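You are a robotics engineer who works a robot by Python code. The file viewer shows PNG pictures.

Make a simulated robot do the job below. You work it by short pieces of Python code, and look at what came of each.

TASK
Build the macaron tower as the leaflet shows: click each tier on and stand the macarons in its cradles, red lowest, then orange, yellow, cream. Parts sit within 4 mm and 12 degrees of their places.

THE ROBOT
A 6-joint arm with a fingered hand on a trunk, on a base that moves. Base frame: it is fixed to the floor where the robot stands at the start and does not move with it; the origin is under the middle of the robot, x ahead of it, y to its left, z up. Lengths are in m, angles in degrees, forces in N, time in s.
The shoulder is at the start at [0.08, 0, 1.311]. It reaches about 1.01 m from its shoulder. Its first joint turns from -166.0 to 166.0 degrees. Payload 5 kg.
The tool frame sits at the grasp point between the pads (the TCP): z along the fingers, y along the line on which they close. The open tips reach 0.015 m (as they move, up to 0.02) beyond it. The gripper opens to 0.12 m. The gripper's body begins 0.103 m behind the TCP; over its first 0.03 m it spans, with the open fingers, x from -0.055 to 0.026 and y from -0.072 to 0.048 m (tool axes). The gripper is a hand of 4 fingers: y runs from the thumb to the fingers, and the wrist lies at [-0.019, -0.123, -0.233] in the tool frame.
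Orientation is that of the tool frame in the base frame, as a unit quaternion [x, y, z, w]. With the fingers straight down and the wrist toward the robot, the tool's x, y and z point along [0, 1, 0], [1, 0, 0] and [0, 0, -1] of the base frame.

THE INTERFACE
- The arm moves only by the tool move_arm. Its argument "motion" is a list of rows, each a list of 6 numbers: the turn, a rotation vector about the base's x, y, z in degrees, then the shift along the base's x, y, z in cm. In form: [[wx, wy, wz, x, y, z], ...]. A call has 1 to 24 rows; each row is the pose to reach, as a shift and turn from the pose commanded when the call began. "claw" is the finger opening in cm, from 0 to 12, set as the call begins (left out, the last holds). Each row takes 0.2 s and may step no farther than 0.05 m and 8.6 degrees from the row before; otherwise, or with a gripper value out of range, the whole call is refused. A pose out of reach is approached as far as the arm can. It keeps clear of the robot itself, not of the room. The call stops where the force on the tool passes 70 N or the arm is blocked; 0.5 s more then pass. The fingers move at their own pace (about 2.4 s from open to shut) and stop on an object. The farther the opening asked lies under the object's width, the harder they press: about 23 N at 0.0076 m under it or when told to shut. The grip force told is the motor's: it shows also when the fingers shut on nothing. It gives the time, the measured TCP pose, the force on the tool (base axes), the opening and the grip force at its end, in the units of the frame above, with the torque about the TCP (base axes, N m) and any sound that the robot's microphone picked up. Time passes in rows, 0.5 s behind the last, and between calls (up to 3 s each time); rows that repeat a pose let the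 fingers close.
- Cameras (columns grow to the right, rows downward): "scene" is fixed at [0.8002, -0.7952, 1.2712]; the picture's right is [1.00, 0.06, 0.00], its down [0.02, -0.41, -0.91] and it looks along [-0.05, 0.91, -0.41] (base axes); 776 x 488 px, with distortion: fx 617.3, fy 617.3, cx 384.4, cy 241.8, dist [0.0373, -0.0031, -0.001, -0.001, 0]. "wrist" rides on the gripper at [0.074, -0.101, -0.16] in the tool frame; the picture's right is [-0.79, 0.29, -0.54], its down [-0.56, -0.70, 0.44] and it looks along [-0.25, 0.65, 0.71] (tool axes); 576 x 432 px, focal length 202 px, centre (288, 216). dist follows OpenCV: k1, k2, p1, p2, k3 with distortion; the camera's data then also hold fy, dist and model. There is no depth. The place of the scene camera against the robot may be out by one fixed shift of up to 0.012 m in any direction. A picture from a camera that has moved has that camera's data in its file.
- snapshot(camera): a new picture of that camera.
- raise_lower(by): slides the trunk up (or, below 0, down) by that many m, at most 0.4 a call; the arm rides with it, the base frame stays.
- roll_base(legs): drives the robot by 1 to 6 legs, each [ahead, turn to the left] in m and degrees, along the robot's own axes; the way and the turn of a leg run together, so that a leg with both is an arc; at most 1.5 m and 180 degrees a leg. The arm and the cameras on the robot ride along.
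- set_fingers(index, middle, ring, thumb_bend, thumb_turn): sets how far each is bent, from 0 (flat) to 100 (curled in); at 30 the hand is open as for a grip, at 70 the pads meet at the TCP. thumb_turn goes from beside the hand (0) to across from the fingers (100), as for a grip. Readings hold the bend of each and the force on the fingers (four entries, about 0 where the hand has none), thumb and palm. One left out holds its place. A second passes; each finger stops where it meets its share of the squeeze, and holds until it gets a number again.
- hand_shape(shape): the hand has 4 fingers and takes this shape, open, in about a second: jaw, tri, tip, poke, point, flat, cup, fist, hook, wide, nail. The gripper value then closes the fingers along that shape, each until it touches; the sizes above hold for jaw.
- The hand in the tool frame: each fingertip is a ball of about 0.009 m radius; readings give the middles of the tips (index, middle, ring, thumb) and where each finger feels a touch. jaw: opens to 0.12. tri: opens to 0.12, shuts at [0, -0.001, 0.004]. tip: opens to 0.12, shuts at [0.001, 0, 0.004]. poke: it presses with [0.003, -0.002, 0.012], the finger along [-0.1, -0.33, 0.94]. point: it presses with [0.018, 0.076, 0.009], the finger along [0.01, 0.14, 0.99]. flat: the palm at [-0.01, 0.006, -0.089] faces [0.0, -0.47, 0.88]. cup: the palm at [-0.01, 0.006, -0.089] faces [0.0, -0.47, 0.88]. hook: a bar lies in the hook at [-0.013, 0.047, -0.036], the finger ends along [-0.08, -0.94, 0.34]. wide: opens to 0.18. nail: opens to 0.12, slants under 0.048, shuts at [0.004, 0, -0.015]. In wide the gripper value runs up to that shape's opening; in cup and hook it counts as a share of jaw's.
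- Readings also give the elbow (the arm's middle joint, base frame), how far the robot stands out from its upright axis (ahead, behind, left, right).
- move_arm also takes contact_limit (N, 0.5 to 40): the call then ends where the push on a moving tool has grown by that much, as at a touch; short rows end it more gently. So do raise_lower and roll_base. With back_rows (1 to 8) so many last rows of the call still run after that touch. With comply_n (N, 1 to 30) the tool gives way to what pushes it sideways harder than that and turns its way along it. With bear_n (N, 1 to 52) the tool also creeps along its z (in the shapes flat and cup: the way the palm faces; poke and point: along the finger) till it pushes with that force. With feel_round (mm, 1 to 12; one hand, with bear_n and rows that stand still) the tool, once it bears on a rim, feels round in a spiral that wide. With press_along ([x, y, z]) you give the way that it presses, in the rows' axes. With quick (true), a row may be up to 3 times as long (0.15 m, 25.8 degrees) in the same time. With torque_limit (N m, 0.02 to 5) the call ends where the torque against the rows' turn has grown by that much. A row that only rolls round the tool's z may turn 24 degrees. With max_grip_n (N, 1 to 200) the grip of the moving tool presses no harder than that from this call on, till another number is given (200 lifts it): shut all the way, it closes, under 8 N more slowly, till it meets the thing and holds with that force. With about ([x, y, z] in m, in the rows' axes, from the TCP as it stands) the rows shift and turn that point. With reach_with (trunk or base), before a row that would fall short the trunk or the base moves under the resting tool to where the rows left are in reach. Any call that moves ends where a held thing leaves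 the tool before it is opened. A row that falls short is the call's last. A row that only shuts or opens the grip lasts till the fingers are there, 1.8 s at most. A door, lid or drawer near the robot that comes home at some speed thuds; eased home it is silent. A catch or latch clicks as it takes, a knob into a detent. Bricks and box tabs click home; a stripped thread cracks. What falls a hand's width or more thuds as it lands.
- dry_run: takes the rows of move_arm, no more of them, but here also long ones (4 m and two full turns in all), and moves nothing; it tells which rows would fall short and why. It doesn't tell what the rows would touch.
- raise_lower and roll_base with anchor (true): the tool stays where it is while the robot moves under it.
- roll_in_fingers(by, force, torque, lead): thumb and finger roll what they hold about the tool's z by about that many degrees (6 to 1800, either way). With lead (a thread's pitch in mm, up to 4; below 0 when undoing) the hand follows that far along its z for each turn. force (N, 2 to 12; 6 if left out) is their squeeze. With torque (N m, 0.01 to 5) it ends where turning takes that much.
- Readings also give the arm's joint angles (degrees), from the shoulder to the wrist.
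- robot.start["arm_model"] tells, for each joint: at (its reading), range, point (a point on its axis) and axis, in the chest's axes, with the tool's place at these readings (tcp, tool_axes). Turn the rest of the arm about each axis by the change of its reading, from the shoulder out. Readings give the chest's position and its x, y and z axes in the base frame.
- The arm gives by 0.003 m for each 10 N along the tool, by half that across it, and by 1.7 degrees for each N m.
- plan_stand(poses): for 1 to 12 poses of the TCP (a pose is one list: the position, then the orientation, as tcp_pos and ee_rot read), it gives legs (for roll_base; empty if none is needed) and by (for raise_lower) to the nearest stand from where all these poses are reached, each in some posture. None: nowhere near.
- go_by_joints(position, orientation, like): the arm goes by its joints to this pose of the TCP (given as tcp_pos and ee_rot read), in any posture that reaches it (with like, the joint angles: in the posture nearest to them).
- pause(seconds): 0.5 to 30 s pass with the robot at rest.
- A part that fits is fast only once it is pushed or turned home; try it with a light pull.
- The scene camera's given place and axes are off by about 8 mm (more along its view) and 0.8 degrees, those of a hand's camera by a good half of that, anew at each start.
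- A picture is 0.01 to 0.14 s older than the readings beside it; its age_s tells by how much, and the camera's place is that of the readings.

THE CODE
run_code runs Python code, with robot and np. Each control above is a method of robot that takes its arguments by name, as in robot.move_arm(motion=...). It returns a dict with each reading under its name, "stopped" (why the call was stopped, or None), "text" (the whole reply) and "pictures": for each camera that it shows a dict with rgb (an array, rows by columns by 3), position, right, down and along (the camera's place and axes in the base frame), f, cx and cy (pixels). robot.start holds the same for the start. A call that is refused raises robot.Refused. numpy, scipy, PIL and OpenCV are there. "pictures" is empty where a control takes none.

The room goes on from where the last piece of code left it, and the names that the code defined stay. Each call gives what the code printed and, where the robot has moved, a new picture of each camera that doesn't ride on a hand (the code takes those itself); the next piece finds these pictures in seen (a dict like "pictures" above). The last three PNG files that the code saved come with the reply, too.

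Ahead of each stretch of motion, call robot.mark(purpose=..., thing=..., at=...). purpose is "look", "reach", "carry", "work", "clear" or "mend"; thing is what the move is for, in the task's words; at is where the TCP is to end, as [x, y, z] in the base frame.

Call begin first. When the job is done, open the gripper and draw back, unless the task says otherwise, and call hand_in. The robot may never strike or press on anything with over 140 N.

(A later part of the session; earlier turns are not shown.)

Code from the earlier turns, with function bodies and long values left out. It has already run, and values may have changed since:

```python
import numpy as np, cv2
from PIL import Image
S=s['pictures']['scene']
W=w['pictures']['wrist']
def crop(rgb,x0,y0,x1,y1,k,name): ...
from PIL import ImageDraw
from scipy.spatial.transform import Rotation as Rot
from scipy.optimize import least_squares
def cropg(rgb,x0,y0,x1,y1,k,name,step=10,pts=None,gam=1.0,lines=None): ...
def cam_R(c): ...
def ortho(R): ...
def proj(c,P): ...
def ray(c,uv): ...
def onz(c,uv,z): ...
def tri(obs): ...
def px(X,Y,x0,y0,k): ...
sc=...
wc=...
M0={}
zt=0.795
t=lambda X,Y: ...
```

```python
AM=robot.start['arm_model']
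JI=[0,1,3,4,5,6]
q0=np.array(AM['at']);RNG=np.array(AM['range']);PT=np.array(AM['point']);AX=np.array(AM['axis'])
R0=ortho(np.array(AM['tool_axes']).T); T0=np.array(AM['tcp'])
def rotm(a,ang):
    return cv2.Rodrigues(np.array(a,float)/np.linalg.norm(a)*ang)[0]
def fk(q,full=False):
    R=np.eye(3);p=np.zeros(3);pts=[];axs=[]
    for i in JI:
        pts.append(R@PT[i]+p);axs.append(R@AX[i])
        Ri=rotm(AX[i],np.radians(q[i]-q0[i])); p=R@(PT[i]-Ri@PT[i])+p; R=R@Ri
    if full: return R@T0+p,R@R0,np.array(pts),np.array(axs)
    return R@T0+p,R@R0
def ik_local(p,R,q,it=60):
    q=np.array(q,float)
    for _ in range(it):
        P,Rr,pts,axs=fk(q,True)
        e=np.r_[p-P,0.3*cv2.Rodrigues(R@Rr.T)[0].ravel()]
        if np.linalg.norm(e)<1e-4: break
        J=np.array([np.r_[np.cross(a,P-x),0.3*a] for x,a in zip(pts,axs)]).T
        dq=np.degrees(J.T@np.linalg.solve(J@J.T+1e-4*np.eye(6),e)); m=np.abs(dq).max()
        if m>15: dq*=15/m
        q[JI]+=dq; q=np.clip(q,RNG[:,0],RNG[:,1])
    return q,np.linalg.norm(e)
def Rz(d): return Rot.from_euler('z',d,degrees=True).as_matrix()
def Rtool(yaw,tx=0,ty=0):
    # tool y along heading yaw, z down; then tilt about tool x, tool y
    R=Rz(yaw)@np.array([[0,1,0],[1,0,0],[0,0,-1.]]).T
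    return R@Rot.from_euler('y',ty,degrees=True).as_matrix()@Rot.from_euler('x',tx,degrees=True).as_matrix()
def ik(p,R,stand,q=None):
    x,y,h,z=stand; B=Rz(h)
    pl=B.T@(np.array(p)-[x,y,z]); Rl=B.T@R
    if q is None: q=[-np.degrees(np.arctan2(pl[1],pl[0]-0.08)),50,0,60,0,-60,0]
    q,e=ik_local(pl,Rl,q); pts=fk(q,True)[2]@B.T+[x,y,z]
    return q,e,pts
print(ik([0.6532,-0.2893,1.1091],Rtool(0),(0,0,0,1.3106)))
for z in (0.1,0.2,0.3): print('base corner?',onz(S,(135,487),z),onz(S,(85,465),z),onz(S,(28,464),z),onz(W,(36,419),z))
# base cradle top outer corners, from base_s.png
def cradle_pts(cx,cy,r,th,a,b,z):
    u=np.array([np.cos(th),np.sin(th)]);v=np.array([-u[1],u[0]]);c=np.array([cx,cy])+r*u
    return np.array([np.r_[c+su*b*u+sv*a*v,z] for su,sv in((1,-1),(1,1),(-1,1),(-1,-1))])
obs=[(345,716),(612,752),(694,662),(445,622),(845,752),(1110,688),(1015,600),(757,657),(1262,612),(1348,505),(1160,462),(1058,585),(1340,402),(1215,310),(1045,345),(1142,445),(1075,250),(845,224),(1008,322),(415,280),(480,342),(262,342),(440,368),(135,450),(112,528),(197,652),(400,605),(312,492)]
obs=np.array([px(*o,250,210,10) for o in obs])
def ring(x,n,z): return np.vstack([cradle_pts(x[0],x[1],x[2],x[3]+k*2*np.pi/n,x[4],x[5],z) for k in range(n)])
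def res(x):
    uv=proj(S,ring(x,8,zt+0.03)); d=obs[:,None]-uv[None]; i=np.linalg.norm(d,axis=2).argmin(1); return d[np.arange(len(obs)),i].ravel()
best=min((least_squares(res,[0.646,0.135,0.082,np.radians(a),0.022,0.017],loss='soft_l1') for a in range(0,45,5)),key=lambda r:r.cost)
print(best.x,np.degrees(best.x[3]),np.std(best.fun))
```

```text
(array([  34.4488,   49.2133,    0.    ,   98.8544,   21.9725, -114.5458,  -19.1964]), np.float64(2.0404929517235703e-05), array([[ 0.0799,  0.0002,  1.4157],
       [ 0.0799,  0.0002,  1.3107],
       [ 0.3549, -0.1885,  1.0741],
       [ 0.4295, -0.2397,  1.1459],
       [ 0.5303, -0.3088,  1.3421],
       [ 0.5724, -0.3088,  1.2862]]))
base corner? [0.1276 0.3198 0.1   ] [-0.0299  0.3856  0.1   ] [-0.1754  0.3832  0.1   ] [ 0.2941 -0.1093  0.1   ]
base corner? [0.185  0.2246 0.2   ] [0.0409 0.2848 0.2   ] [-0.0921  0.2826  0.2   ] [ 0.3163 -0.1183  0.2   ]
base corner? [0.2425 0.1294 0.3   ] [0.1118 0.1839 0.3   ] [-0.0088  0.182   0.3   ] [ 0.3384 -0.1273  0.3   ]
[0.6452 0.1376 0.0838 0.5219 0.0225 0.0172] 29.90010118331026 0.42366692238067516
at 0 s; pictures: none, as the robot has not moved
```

```python
BC=np.array([0.6452,0.1376])
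def wrap(a): return (a+180)%360-180
def evalpose(p,yaws,stand,tx=0,ty=0):
    out=[]
    for yw in yaws:
        q,e,pts=ik(p,Rtool(yw,tx,ty),stand)
        m=min((q-RNG[:,0])[JI].min(),(RNG[:,1]-q)[JI].min(),abs(q[5])) if e<1e-3 else -e*100
        out.append((round(m,1),round(wrap(yw)),round(pts[2][2],2),np.round(q[JI]).astype(int).tolist()))
    return out
for stand in [(0.25,-0.05,0,1.31),(0.28,0,0,1.31),(0.25,-0.05,0,1.41)]:
    print('STAND',stand,'n=',stand[0]*.869+stand[1]*.495)
    for k in [(0,0),(0,4),(3,0),(3,4),(2,4)]: print(k,evalpose(M0[k],[50.5,-129.5,-39.5],stand))
    for k in range(8):
        a=29.9+45*k; print('c',k,evalpose(np.r_[BC+0.0838*np.array([np.cos(np.radians(a)),np.sin(np.radians(a))]),0.835],[a,a+180],stand))
    print('T2',evalpose([0.714,0.436,0.85],[20,50],stand)); print('T3',evalpose([0.879,0.557,0.85],[30,50,70],stand))
```

```text
-2, 18, 102, -42, -115, 104]), (np.float64(18.6), -40, np.float64(0.9), [7, -5, 128, -19, -91, 27])]
(0, 4) [(np.float64(17.0), 50, np.float64(1.01), [34, 38, 66, 37, -98, -77]), (np.float64(1.6), -130, np.float64(1.05), [12, 45, 54, -35, -113, 108]), (np.float64(33.9), -40, np.float64(0.94), [21, 21, 95, -11, -81, 17])]
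(3, 0) [(np.float64(20.7), 50, np.float64(0.93), [6, 17, 100, 30, -94, -48]), (np.float64(-12.5), -130, np.float64(1.02), [-16, 39, 66, -28, -115, 131]), (np.float64(19.9), -40, np.float64(0.92), [-15, 13, 106, -30, -95, 46])]
(3, 4) [(np.float64(33.5), 50, np.float64(1.06), [17, 47, 49, 34, -82, -68]), (np.float64(-5.1), -130, np.float64(1.2), [-2, 68, 7, -26, -99, 133]), (np.float64(37.5), -40, np.float64(0.99), [2, 34, 74, -22, -78, 36])]
(2, 4) [(np.float64(27.1), 50, np.float64(1.04), [22, 43, 58, 35, -88, -70]), (np.float64(-1.6), -130, np.float64(1.15), [2, 61, 22, -29, -104, 126]), (np.float64(35.6), -40, np.float64(0.97), [7, 28, 83, -19, -79, 30])]
c 0 [(np.float64(20.1), 30, np.float64(0.9), [-27, -1, 127, 1, -89, -2]), (np.float64(-30.1), -150, np.float64(1.0), [-31, 35, 87, 5, -115, -172])]
c 1 [(np.float64(16.6), 75, np.float64(0.9), [-24, 2, 123, 28, -98, -40]), (np.float64(-27.5), -105, np.float64(0.97), [-51, 27, 96, -34, -115, 130])]
c 2 [(np.float64(-3.1), 120, np.float64(0.91), [-25, 7, 118, 44, -115, -71]), (np.float64(-15.4), -60, np.float64(0.92), [-63, 10, 116, -48, -115, 90])]
c 3 [(np.float64(-23.8), 165, np.float64(0.92), [-25, 13, 116, 49, -115, -101]), (np.float64(3.8), -15, np.float64(0.9), [-64, -13, 138, -39, -111, 59])]
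c 4 [(np.float64(-52.3), -150, np.float64(0.97), [-13, 27, 120, 83, -115, -113]), (np.float64(-0.5), 30, np.float64(0.93), [-25, -27, 147, 3, -83, -4])]
c 5 [(np.float64(-29.3), -105, np.float64(0.92), [-44, 10, 123, -53, -115, 104]), (np.float64(3.5), 75, np.float64(0.9), [4, -8, 134, 39, -112, -59])]
c 6 [(np.float64(-4.7), -60, np.float64(0.9), [-37, 2, 124, -45, -115, 72]), (np.float64(-12.3), 120, np.float64(0.92), [-1, 13, 110, 46, -115, -89])]
c 7 [(np.float64(17.0), -15, np.float64(0.9), [-33, -2, 127, -27, -98, 38]), (np.float64(-22.8), 165, np.float64(0.97), [-14, 29, 90, 34, -115, -126])]
T2 [(np.float64(26.3), 20, np.float64(0.95), [-57, 23, 97, -21, -89, 32]), (np.float64(31.6), 50, np.float64(0.94), [-50, 21, 99, 0, -83, 0])]
T3 [(np.float64(36.0), 30, np.float64(1.11), [-49, 55, 38, -14, -58, 23]), (np.float64(35.4), 50, np.float64(1.11), [-46, 55, 37, 3, -55, -5]), (np.float64(16.3), 70, np.float64(1.17), [-43, 64, 18, 21, -50, -36])]
STAND (0.28, 0, 0, 1.31) n= 0.24332
(0, 0) [(np.float64(1.1), 50, np.float64(0.91), [39, 8, 112, 41, -114, -70]), (np.float64(-14.0), -130, np.float64(0.92), [4, 14, 107, -44, -115, 97]), (np.float64(16.0), -40, np.float64(0.9), [18, -8, 131, -13, -88, 18])]
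(0, 4) [(np.float64(14.5), 50, np.float64(1.02), [39, 39, 64, 38, -100, -82]), (np.float64(2.0), -130, np.float64(1.03), [17, 41, 60, -37, -113, 102]), (np.float64(34.4), -40, np.float64(0.94), [27, 20, 97, -7, -81, 11])]
(3, 0) [(np.float64(16.5), 50, np.float64(0.93), [13, 14, 104, 33, -98, -53]), (np.float64(-14.8), -130, np.float64(0.99), [-12, 32, 78, -33, -115, 123]), (np.float64(20.7), -40, np.float64(0.91), [-10, 8, 113, -27, -94, 41])]
(3, 4) [(np.float64(28.7), 50, np.float64(1.05), [22, 44, 54, 35, -86, -71]), (np.float64(-2.5), -130, np.float64(1.16), [2, 63, 18, -29, -103, 126]), (np.float64(36.5), -40, np.float64(0.98), [7, 30, 80, -19, -79, 31])]
(2, 4) [(np.float64(23.3), 50, np.float64(1.03), [27, 41, 60, 36, -92, -74]), (np.float64(9.3), -130, np.float64(1.12), [6, 57, 29, -32, -106, 120]), (np.float64(35.3), -40, np.float64(0.96), [13, 26, 88, -16, -80, 25])]
c 0 [(np.float64(13.3), 30, np.float64(0.9), [-21, -8, 134, 5, -89, -7]), (np.float64(-42.1), -150, np.float64(0.98), [-32, 30, 108, -7, -115, 172])]
c 1 [(np.float64(13.5), 75, np.float64(0.9), [-18, -4, 130, 31, -102, -44]), (np.float64(-31.4), -105, np.float64(0.94), [-53, 21, 109, -42, -115, 121])]
c 2 [(np.float64(-6.2), 120, np.float64(0.9), [-19, 1, 125, 45, -115, -74]), (np.float64(-17.1), -60, np.float64(0.91), [-64, 3, 126, -50, -115, 88])]
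c 3 [(np.float64(-29.0), 165, np.float64(0.91), [-17, 8, 126, 55, -115, -100]), (np.float64(2.5), -15, np.float64(0.92), [-65, -22, 145, -39, -110, 62])]
c 4 [(np.float64(-57.2), -150, np.float64(0.95), [-59, 24, 118, -105, -115, 100]), (np.float64(-4.1), 30, np.float64(0.96), [-9, -36, 147, 13, -81, -19])]
c 5 [(np.float64(-28.8), -105, np.float64(0.91), [-41, 3, 131, -57, -115, 98]), (np.float64(-1.7), 75, np.float64(0.9), [15, -11, 136, 43, -115, -67])]
c 6 [(np.float64(-3.2), -60, np.float64(0.9), [-33, -6, 131, -44, -115, 69]), (np.float64(-16.9), 120, np.float64(0.92), [6, 11, 116, 48, -115, -92])]
c 7 [(np.float64(12.6), -15, np.float64(0.9), [-28, -9, 134, -24, -96, 34]), (np.float64(-28.7), 165, np.float64(0.96), [-8, 25, 101, 36, -115, -127])]
T2 [(np.float64(22.7), 20, np.float64(0.93), [-57, 15, 108, -21, -92, 30]), (np.float64(27.8), 50, np.float64(0.92), [-49, 14, 110, 1, -87, -1])]
T3 [(np.float64(45.1), 30, np.float64(1.03), [-49, 42, 63, -12, -70, 19]), (np.float64(47.1), 50, np.float64(1.03), [-45, 42, 63, 3, -68, -6]), (np.float64(46.0), 70, np.float64(1.05), [-41, 46, 56, 18, -69, -30])]
STAND (0.25, -0.05, 0, 1.41) n= 0.1925
(0, 0) [(np.float64(18.6), 50, np.float64(1.01), [31, 4, 100, 37, -96, -74]), (np.float64(-5.7), -130, np.float64(1.02), [-1, 14, 88, -33, -115, 117]), (np.float64(31.9), -40, np.float64(1.0), [7, -10, 115, -20, -74, 33])]
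(0, 4) [(np.float64(30.7), 50, np.float64(1.12), [34, 38, 49, 37, -84, -87]), (np.float64(19.1), -130, np.float64(1.17), [12, 49, 29, -32, -96, 120]), (np.float64(49.2), -40, np.float64(1.03), [21, 18, 83, -12, -66, 21])]
(3, 0) [(np.float64(34.4), 50, np.float64(1.02), [6, 14, 88, 31, -81, -56]), (np.float64(-0.5), -130, np.float64(1.12), [-15, 39, 47, -23, -115, 140]), (np.float64(34.0), -40, np.float64(1.01), [-15, 9, 94, -30, -81, 54])]
(3, 4) [(np.float64(-0.2), 50, np.float64(1.22), [17, 57, 12, 40, -59, -86]), (np.float64(-8.3), -130, np.float64(1.25), [-2, 62, 7, -25, -92, 135]), (np.float64(52.4), -40, np.float64(1.09), [2, 33, 58, -24, -63, 43])]
(2, 4) [(np.float64(33.7), 50, np.float64(1.15), [22, 45, 36, 37, -72, -82]), (np.float64(-5.1), -130, np.float64(1.22), [2, 56, 17, -27, -95, 130]), (np.float64(50.4), -40, np.float64(1.06), [7, 27, 69, -21, -65, 36])]
c 0 [(np.float64(32.7), 30, np.float64(1.0), [-27, -6, 114, 2, -71, -2]), (np.float64(-13.7), -150, np.float64(1.08), [-32, 30, 68, 3, -115, -172])]
c 1 [(np.float64(31.9), 75, np.float64(1.0), [-24, -3, 110, 28, -83, -48]), (np.float64(-13.5), -105, np.float64(1.05), [-49, 22, 80, -22, -115, 143])]
c 2 [(np.float64(8.3), 120, np.float64(1.0), [-25, 2, 105, 39, -107, -83]), (np.float64(-5.1), -60, np.float64(1.01), [-61, 5, 102, -37, -115, 105])]
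c 3 [(np.float64(-11.6), 165, np.float64(1.01), [-28, 5, 103, 33, -115, -119]), (np.float64(18.8), -15, np.float64(1.01), [-64, -18, 124, -36, -96, 71])]
c 4 [(np.float64(-26.2), -150, np.float64(1.01), [-32, 7, 109, 5, -115, -172]), (np.float64(14.7), 30, np.float64(1.04), [-25, -32, 132, 3, -64, -6])]
c 5 [(np.float64(-15.0), -105, np.float64(1.0), [-38, 2, 108, -32, -115, 125]), (np.float64(18.1), 75, np.float64(1.0), [4, -13, 120, 36, -97, -71])]
c 6 [(np.float64(6.6), -60, np.float64(1.0), [-37, -3, 111, -39, -108, 85]), (np.float64(-2.8), 120, np.float64(1.01), [-2, 8, 97, 38, -115, -103])]
c 7 [(np.float64(32.5), -15, np.float64(1.0), [-33, -7, 115, -27, -82, 46]), (np.float64(-10.6), 165, np.float64(1.06), [-16, 24, 76, 24, -115, -138])]
T2 [(np.float64(40.6), 20, np.float64(1.04), [-57, 19, 85, -22, -74, 37]), (np.float64(47.1), 50, np.float64(1.03), [-50, 17, 88, 0, -68, 0])]
T3 [(np.float64(-1.9), 30, np.float64(1.27), [-49, 64, 2, -20, -32, 33]), (np.float64(-1.8), 50, np.float64(1.27), [-46, 64, 2, 4, -29, -7]), (np.float64(-3.6), 70, np.float64(1.26), [-43, 64, 3, 24, -35, -42])]
at 0 s; pictures: none, as the robot has not moved
```

```python
LOG=[]   # (scene pic, wrist pic, readings)
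last=robot.start
def rec(r,name=None):
    global last
    last=r
    s=robot.snapshot(camera='scene')['pictures']['scene']; w=robot.snapshot(camera='wrist')['pictures']['wrist']
    LOG.append(dict(s=s,w=w,r={k:v for k,v in r.items() if k not in('pictures','text')},name=name)); return s,w
LOG.append(dict(s=S,w=W,r={k:v for k,v in robot.start.items() if k not in('pictures','text')},name='start'))
robot.mark(purpose='reach',thing='red macaron',at=[0.908,-0.289,0.83])
r=robot.hand_shape(shape='tip'); print(r['text'])
s,w=rec(r,'tip')
cropg(s['rgb'],0,0,400,260,4,'hand_s.png',step=20,gam=0.7)
cropg(w['rgb'],0,0,576,432,2,'w.png',step=50,gam=0.7)
```

```text
time_s: 0.9
tcp_pos: [0.6531, -0.2894, 1.1092]
ee_rot: [0.707, 0.707, 0.0, 0.0]
force: [0.5, -0.8, -1.1]
torque: [0.0, 0.0, -0.01]
gripper_width: 0.1161
gripper_force: 0.1
shape: tip
bend: [32.0, 90.0, 94.0, 30.0, 97.0]
finger forces: [0.1, 0.0, 0.1, 0.1, 0.0, 0.1]
fingertips: [[-0.0004, 0.0643, 0.0053], [-0.0124, -0.0041, -0.0501], [-0.0322, -0.0079, -0.0632], [0.0006, -0.0699, 0.002]]
joint angles: [34.4, 49.1, 0.0, 98.9, 21.9, -114.5, -19.2]
elbow: [0.3555, -0.1892, 1.0766]
trunk travel left (down, up): [-0.59, 0.25]
robot x, y, heading: [0.0005, 0.0024, -0.1]
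stands out: [0.73, 0.296, 0.338, 0.359]
chest position: [0.0007, 0.0005, 1.3106]
chest axes: [[1.0, 0.0, 0.0], [0.0, 1.0, 0.0001], [0.0, -0.0001, 1.0]]
at 1 s; pictures: scene, hand_s.png, w.png
```

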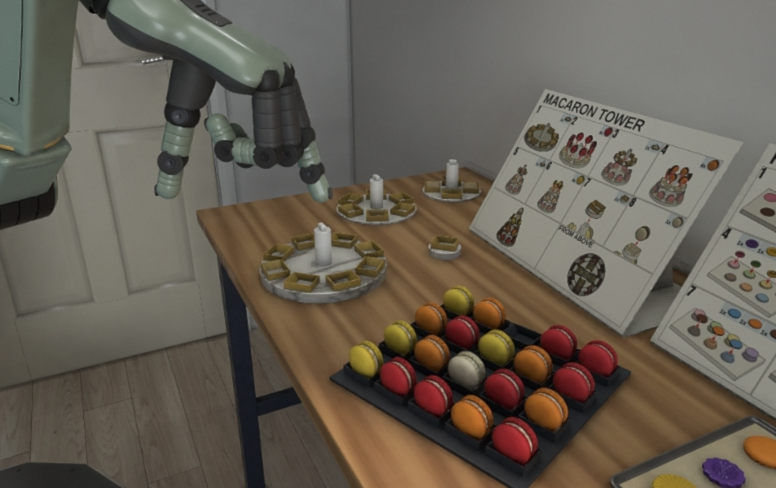

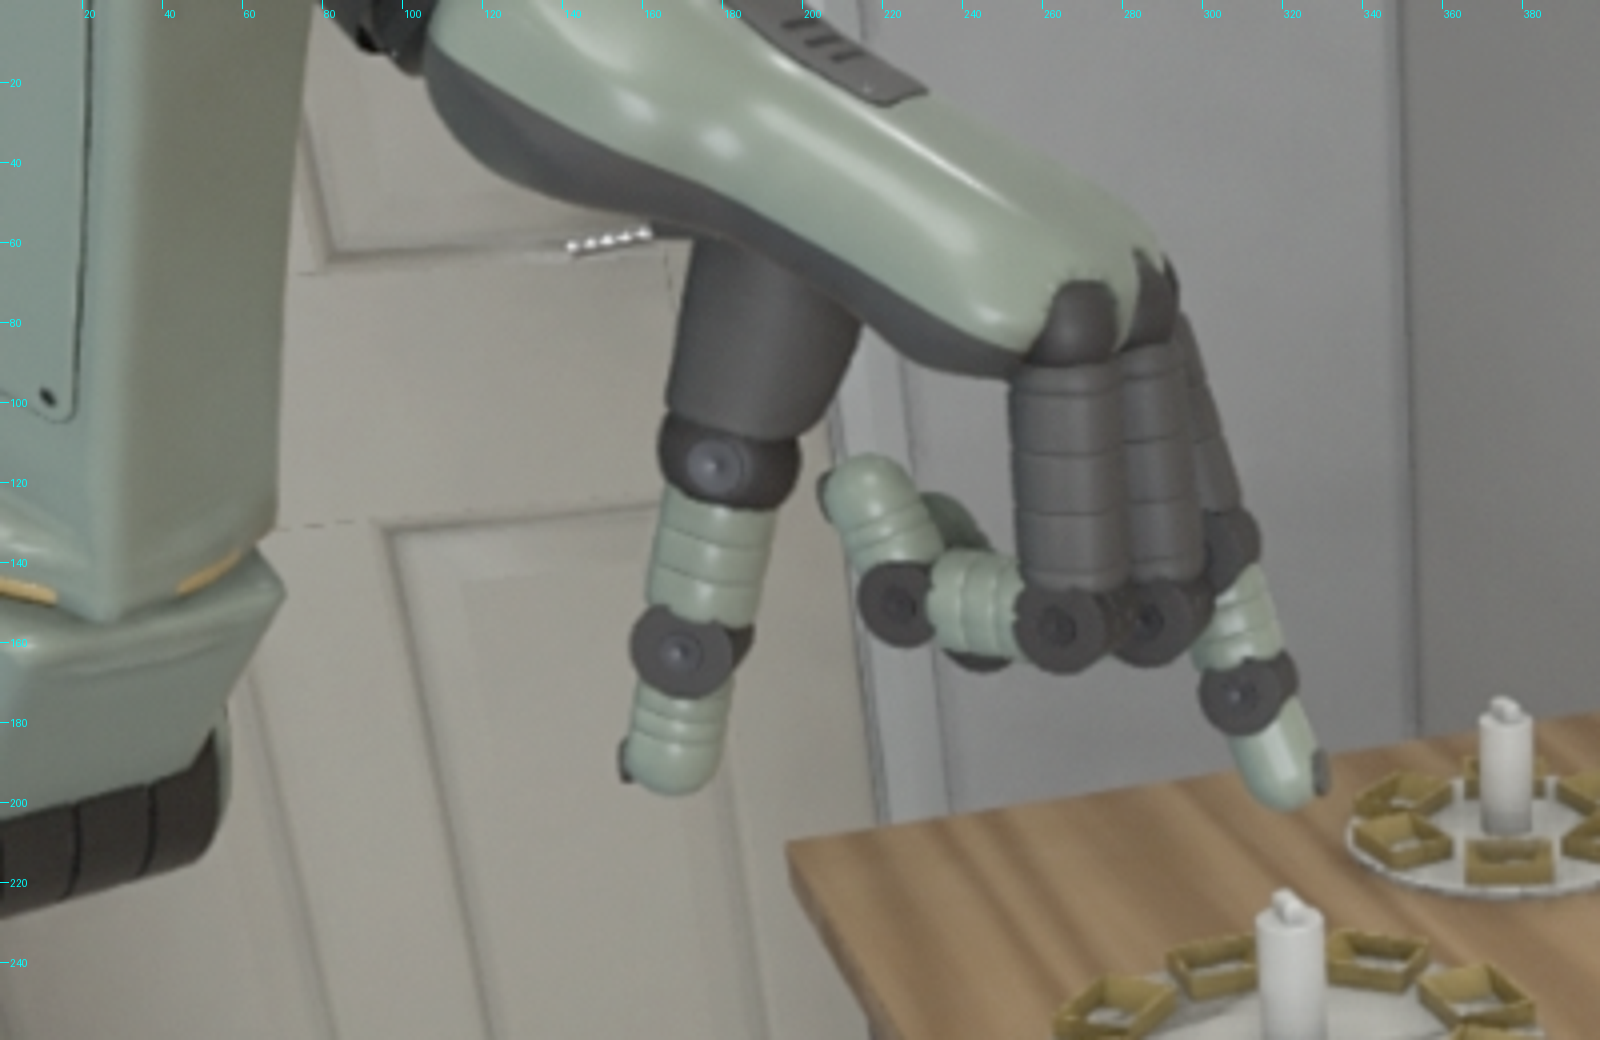

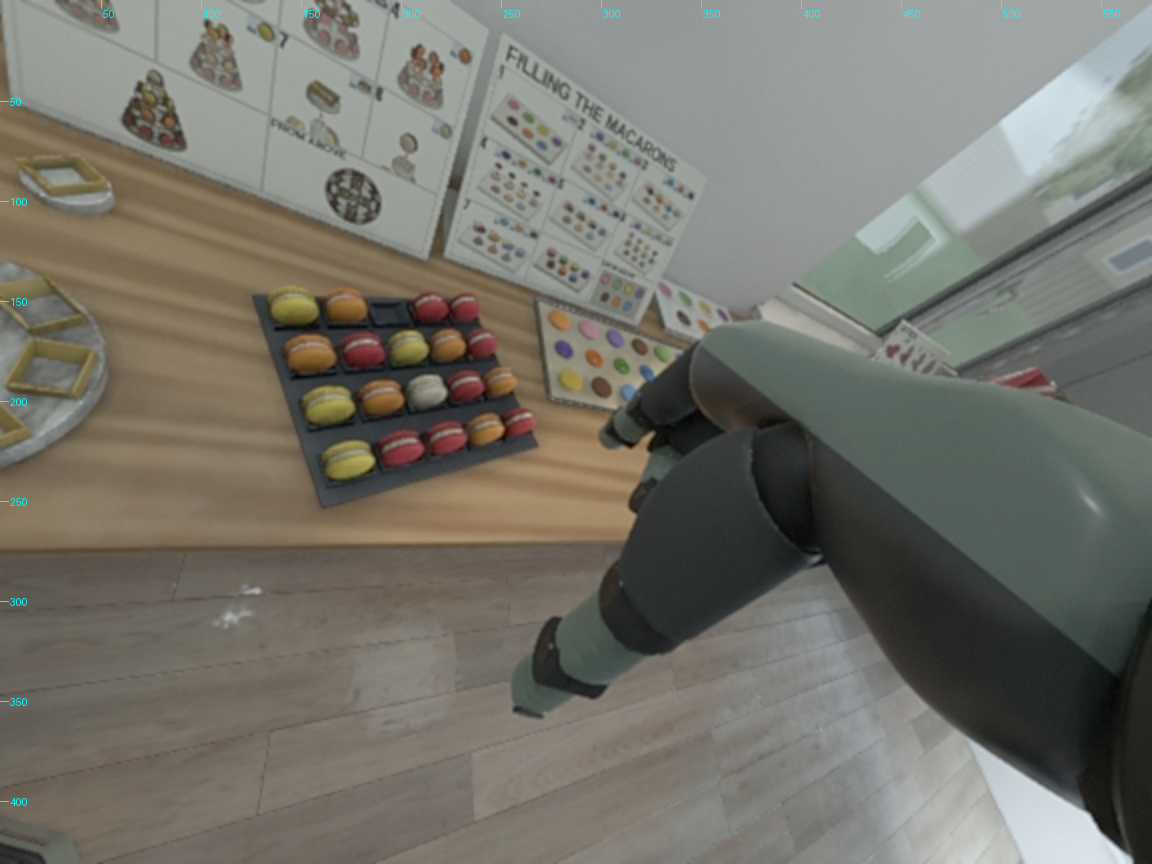

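```python
robot.mark(purpose='reach',thing='red macaron',at=[0.908,-0.289,0.83])
r=robot.roll_base(legs=[[0.26,-6]]); print(r['text'])
s,w=rec(r,'rolled')
cropg(w['rgb'],0,0,576,432,2,'w.png',step=50,gam=0.7)
```

```text
time_s: 2.7
tcp_pos: [0.8821, -0.3648, 1.1068]
ee_rot: [0.741, 0.672, -0.001, -0.002]
force: [0.3, -0.8, 0.5]
torque: [0.03, 0.11, 0.01]
gripper_width: 0.1161
gripper_force: 0.1
shape: tip
bend: [32.0, 93.0, 95.0, 30.0, 97.0]
finger forces: [0.0, 0.0, 0.0, 0.0, 0.0, 0.0]
fingertips: [[-0.0004, 0.0643, 0.0053], [-0.0112, -0.0042, -0.0553], [-0.0333, -0.008, -0.0665], [0.0006, -0.0699, 0.002]]
joint angles: [34.4, 49.2, 0.0, 98.8, 21.9, -114.5, -19.2]
elbow: [0.5919, -0.236, 1.0723]
trunk travel left (down, up): [-0.59, 0.25]
robot x, y, heading: [0.2592, -0.0116, -5.7]
stands out: [0.732, 0.296, 0.338, 0.359]
chest position: [0.2602, -0.0119, 1.3107]
chest axes: [[0.9952, -0.0974, -0.0022], [0.0974, 0.9952, 0.0004], [0.0021, -0.0006, 1.0]]
at 3 s; pictures: scene, w.png
```

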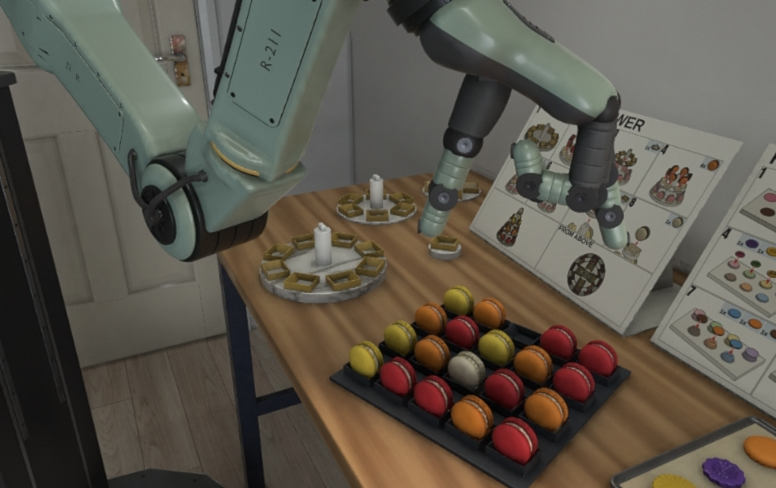

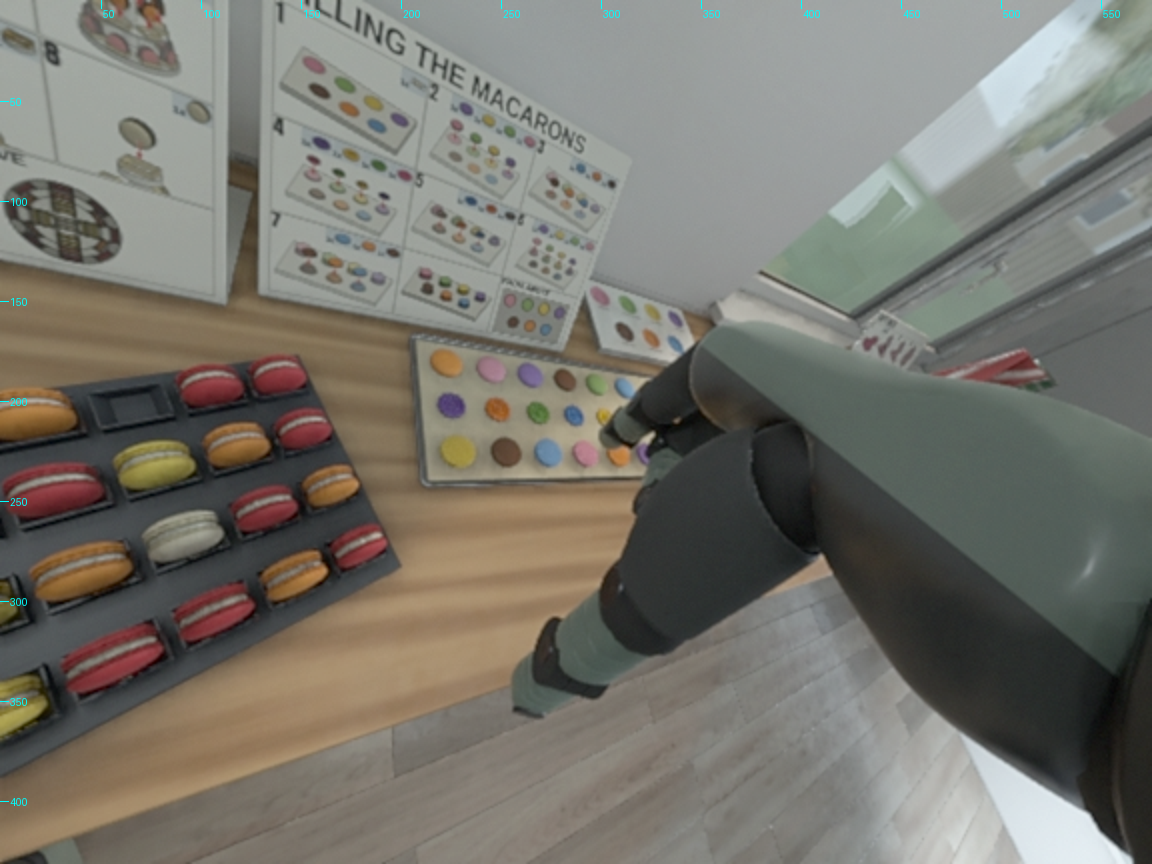

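```python
from scipy.spatial.transform import Slerp
def pose(r=None):
    r=r or last; return np.array(r['tcp_pos'],float),Rot.from_quat(r['ee_rot']).as_matrix()
def ypr(R):
    # yaw, tx, ty as in Rtool
    B=np.array([[0,1,0],[1,0,0],[0,0,-1.]]).T
    e=Rot.from_matrix(R@B.T).as_euler('ZXY',degrees=True); return e[0],e[2],e[1]
def mkpath(wps,v=0.04,w=7.5,blend=0.03,start=None,ease=True,rotspan=None):
    """wps: list of (pos,R). returns list of (pos,R) rows on a blended path"""
    p0,Ra=start or pose()
    P=[p0]+[np.array(a[0],float) for a in wps]; Rs=[Ra]+[a[1] for a in wps]
    n=len(P); L=[np.linalg.norm(P[i+1]-P[i]) for i in range(n-1)]
    sl=Slerp(range(n),Rot.from_matrix(Rs))
    def lin(u):
        i=min(int(u),n-2); return P[i]+(u-i)*(P[i+1]-P[i])
    bl=blend if hasattr(blend,'__len__') else [blend]*n
    us=np.linspace(0,n-1,200*(n-1)+1); pts=np.array([lin(u) for u in us])
    for i in range(1,n-1):
        a=min(0.5,bl[i-1]/max(L[i-1],1e-6)); b=min(0.5,bl[i-1]/max(L[i],1e-6))
        A,B=lin(i-a),lin(i+b)
        for j,u in enumerate(us):
            if i-a<=u<=i+b and a>0:
                t=0.5*(u-(i-a))/a if u<i else 0.5+0.5*(u-i)/b
                pts[j]=(1-t)**2*A+2*t*(1-t)*P[i]+t*t*B
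    rs=sl(us); da=np.degrees((rs[1:]*rs[:-1].inv()).magnitude()); dp=np.linalg.norm(np.diff(pts,axis=0),axis=1)
    c=np.r_[0,np.cumsum(np.maximum(dp/v,da/w)+1e-9)]
    if ease:
        N=int(np.ceil(c[-1]+1.1)); 
        st=np.ones(N); 
        if N>=2: st[0]=0.5; st[-1]=0.4
        cs=np.cumsum(st)/st.sum()*c[-1]
    else:
        N=max(1,int(np.ceil(c[-1]-1e-6))); cs=np.arange(1,N+1)/N*c[-1]
    uu=np.clip(np.interp(cs,c,us),0,n-1)
    return [(np.array([np.interp(u,us,pts[:,k]) for k in range(3)]),sl(u).as_matrix()) for u in uu]
def torows(path,start=None):
    p0,Ra=start or pose()
    return [list(np.round(np.r_[Rot.from_matrix(R@Ra.T).as_rotvec(degrees=True),(p-p0)*100],3)) for p,R in path]
def stand_now():
    c=last['chest position']; a=last['chest axes'][0]; return (c[0],c[1],np.degrees(np.arctan2(a[1],a[0])),c[2])
def check(path,stand=None,q=None,verbose=True):
    stand=stand or stand_now(); q=np.array(last['joint angles'] if q is None else q,float); worst=99;ez=9;em=0;dqm=0
    for p,R in path:
        q2,e,pts=ik(p,R,stand,q); dqm=max(dqm,np.abs(q2-q).max()); q=q2
        worst=min(worst,(q-RNG[:,0])[JI].min(),(RNG[:,1]-q)[JI].min()); ez=min(ez,pts[2][2]); em=max(em,e)
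    if verbose: print('rows',len(path),'margin %.1f elbow z %.3f err %.4f max dq %.1f'%(worst,ez,em,dqm),'q',np.round(q[JI]))
    return worst,ez,em,q
def brief(r):
    p,R=pose(r); print('t=%.1f'%r['time_s'],'stop',r['stopped'],'p',p,'ypr',np.round(ypr(R),1),'F',r['force'],'w',r['gripper_width'],'gf',r['gripper_force'],'chest z',r['chest position'][2])
    known=('time_s','tcp_pos','ee_rot','force:','torque:','gripper_','shape','bend','finger forces','fingertips','joint angles','elbow','trunk travel','robot x','stands out','chest','at ')
    for l in r['text'].split('\n'):
        if l.strip() and not l.startswith(known): print('   >',l)
def go(wps,v=0.04,w=7.5,blend=0.03,ease=True,hold=0,**kw):
    global last
    path=mkpath(wps,v,w,blend,ease=ease); path+= [path[-1]]*hold
    m=check(path,verbose=False)
    assert m[2]<0.002,('unreachable',m)
    assert len(path)<=24,len(path)
    r=robot.move_arm(motion=[[float(x) for x in row] for row in torows(path)],**kw); last=r; brief(r); return r
robot.mark(purpose='reach',thing='red macaron',at=[0.783,-0.185,0.83])
r=robot.raise_lower(by=0.12,anchor=True); last=r; brief(r)
tgt=(np.r_[M0[(0,1)][:2],0.96],Rtool(50.5))
check(mkpath([tgt]))
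r=go([tgt],claw=4.4)
s,w=rec(r,'hover1'); print(r['fingertips'],r['bend'])
cropg(w['rgb'],0,0,576,432,2,'w.png',step=50,gam=0.7)
```

```text
t=5.1 stop None p [ 0.8794 -0.365   1.1067] ypr [-5.6  0.1  0.1] F [-0.2, -0.6, -0.9] w 0.1161 gf 0.1 chest z 1.429
rows 9 margin 3.2 elbow z 1.052 err 0.0000 max dq 5.6 q [  30.   17.  103.   40. -112.  -67.]
t=7.5 stop None p [ 0.7814 -0.1858  0.9614] ypr [50.6  0.3  0. ] F [-0.1, -0.2, -1.1] w 0.0443 gf 0.1 chest z 1.429
   > joints allow a turn about the tool's z of: [140.0, 0.0]
[[-0.0002, 0.0307, 0.0031], [-0.0116, -0.004, -0.055], [-0.0333, -0.008, -0.0665], [0.0002, -0.0315, 0.0033]] [55.0, 93.0, 95.0, 55.0, 100.0]
at 8 s; pictures: scene, w.png
```

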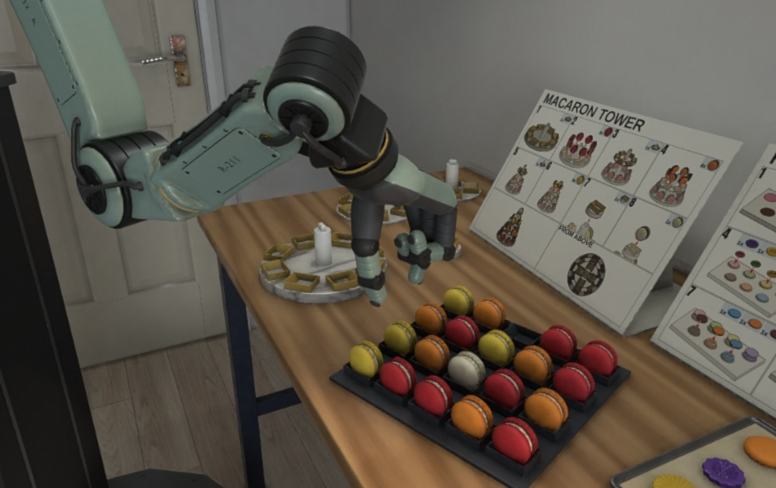

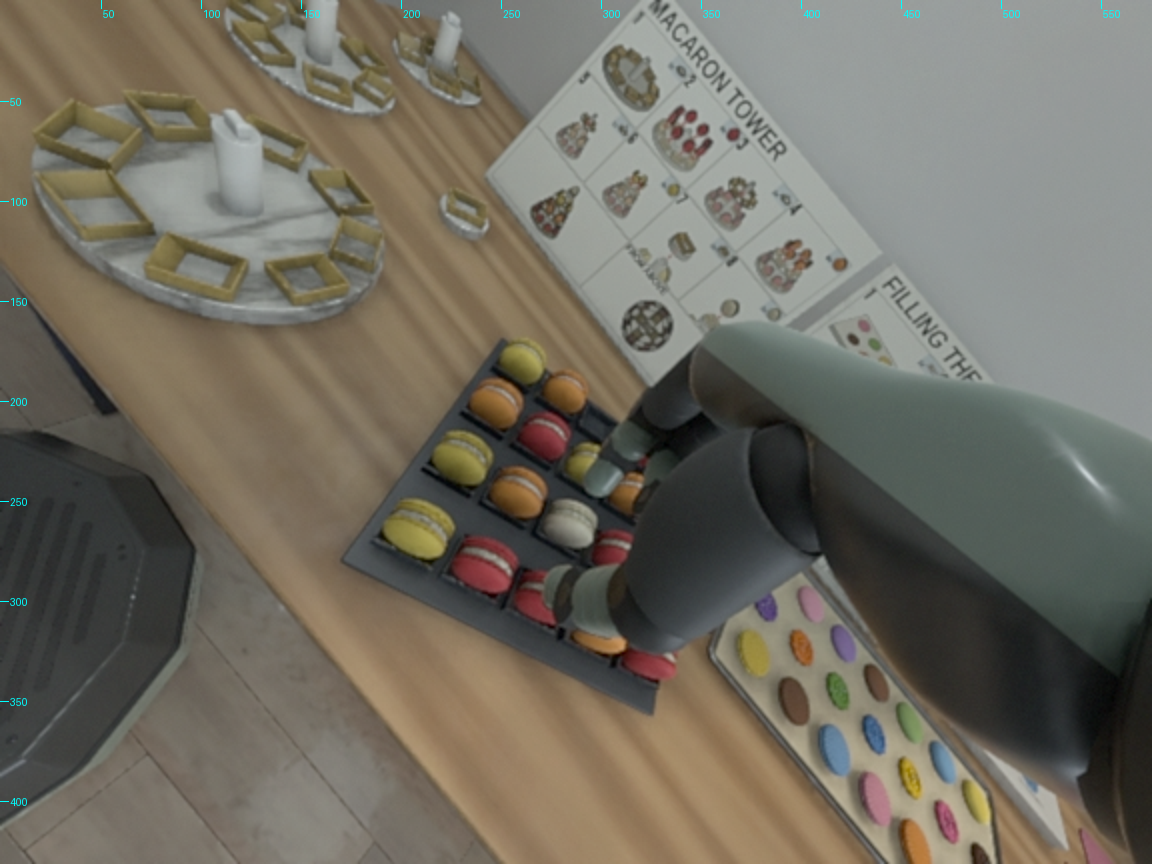

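```python
def fkw(r):
    p,R=fk(np.array(r['joint angles'])); C=ortho(np.array(r['chest axes']).T); return C@p+np.array(r['chest position']),C@R
for L in LOG:
    p,R=pose(L['r']); w=L['w']; pf,Rf=fkw(L['r'])
    print(L['name'],R.T@(w['position']-p),(cam_R(w)@R).ravel(),'fk-p',pf-p,Rot.from_matrix(Rf@R.T).as_rotvec(degrees=True), 'camfk',Rf.T@(w['position']-pf))
w=LOG[3]['w']; s=LOG[3]['s']
cropg(w['rgb'],10,30,200,170,8,'a.png',gam=0.8)
cropg(w['rgb'],165,160,345,365,7,'b.png',gam=0.7)
cropg(LOG[2]['w']['rgb'],0,130,230,390,6,'c.png',gam=0.7)
```

```text
start [ 0.075  -0.1    -0.1591] [-0.7892  0.2868 -0.5429 -0.5595 -0.7004  0.4432 -0.2532  0.6535  0.7133] fk-p [ 0.0008  0.0009 -0.0011] [-0.0009  0.0411 -0.0195] camfk [ 0.074  -0.1009 -0.1601]
tip [ 0.0751 -0.1001 -0.1591] [-0.7893  0.2862 -0.5432 -0.5592 -0.7006  0.4433 -0.2537  0.6536  0.713 ] fk-p [ 0.0008  0.001  -0.0011] [-0.0009  0.0354 -0.0195] camfk [ 0.074  -0.101  -0.1601]
rolled [ 0.0743 -0.0999 -0.1602] [-0.7889  0.2878 -0.5429 -0.5601 -0.7001  0.4428 -0.2526  0.6535  0.7135] fk-p [-0.0001  0.0016  0.0005] [-0.0613 -0.0811 -0.0178] camfk [ 0.0725 -0.0994 -0.1599]
hover1 [ 0.0747 -0.0986 -0.1604] [-0.7887  0.2889 -0.5427 -0.561  -0.699   0.4434 -0.2513  0.6541  0.7134] fk-p [-0.0011  0.0017 -0.0004] [-0.0124 -0.0524  0.0665] camfk [ 0.0727 -0.0991 -0.1609]
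at 8 s; pictures: a.png, b.png, c.png
```

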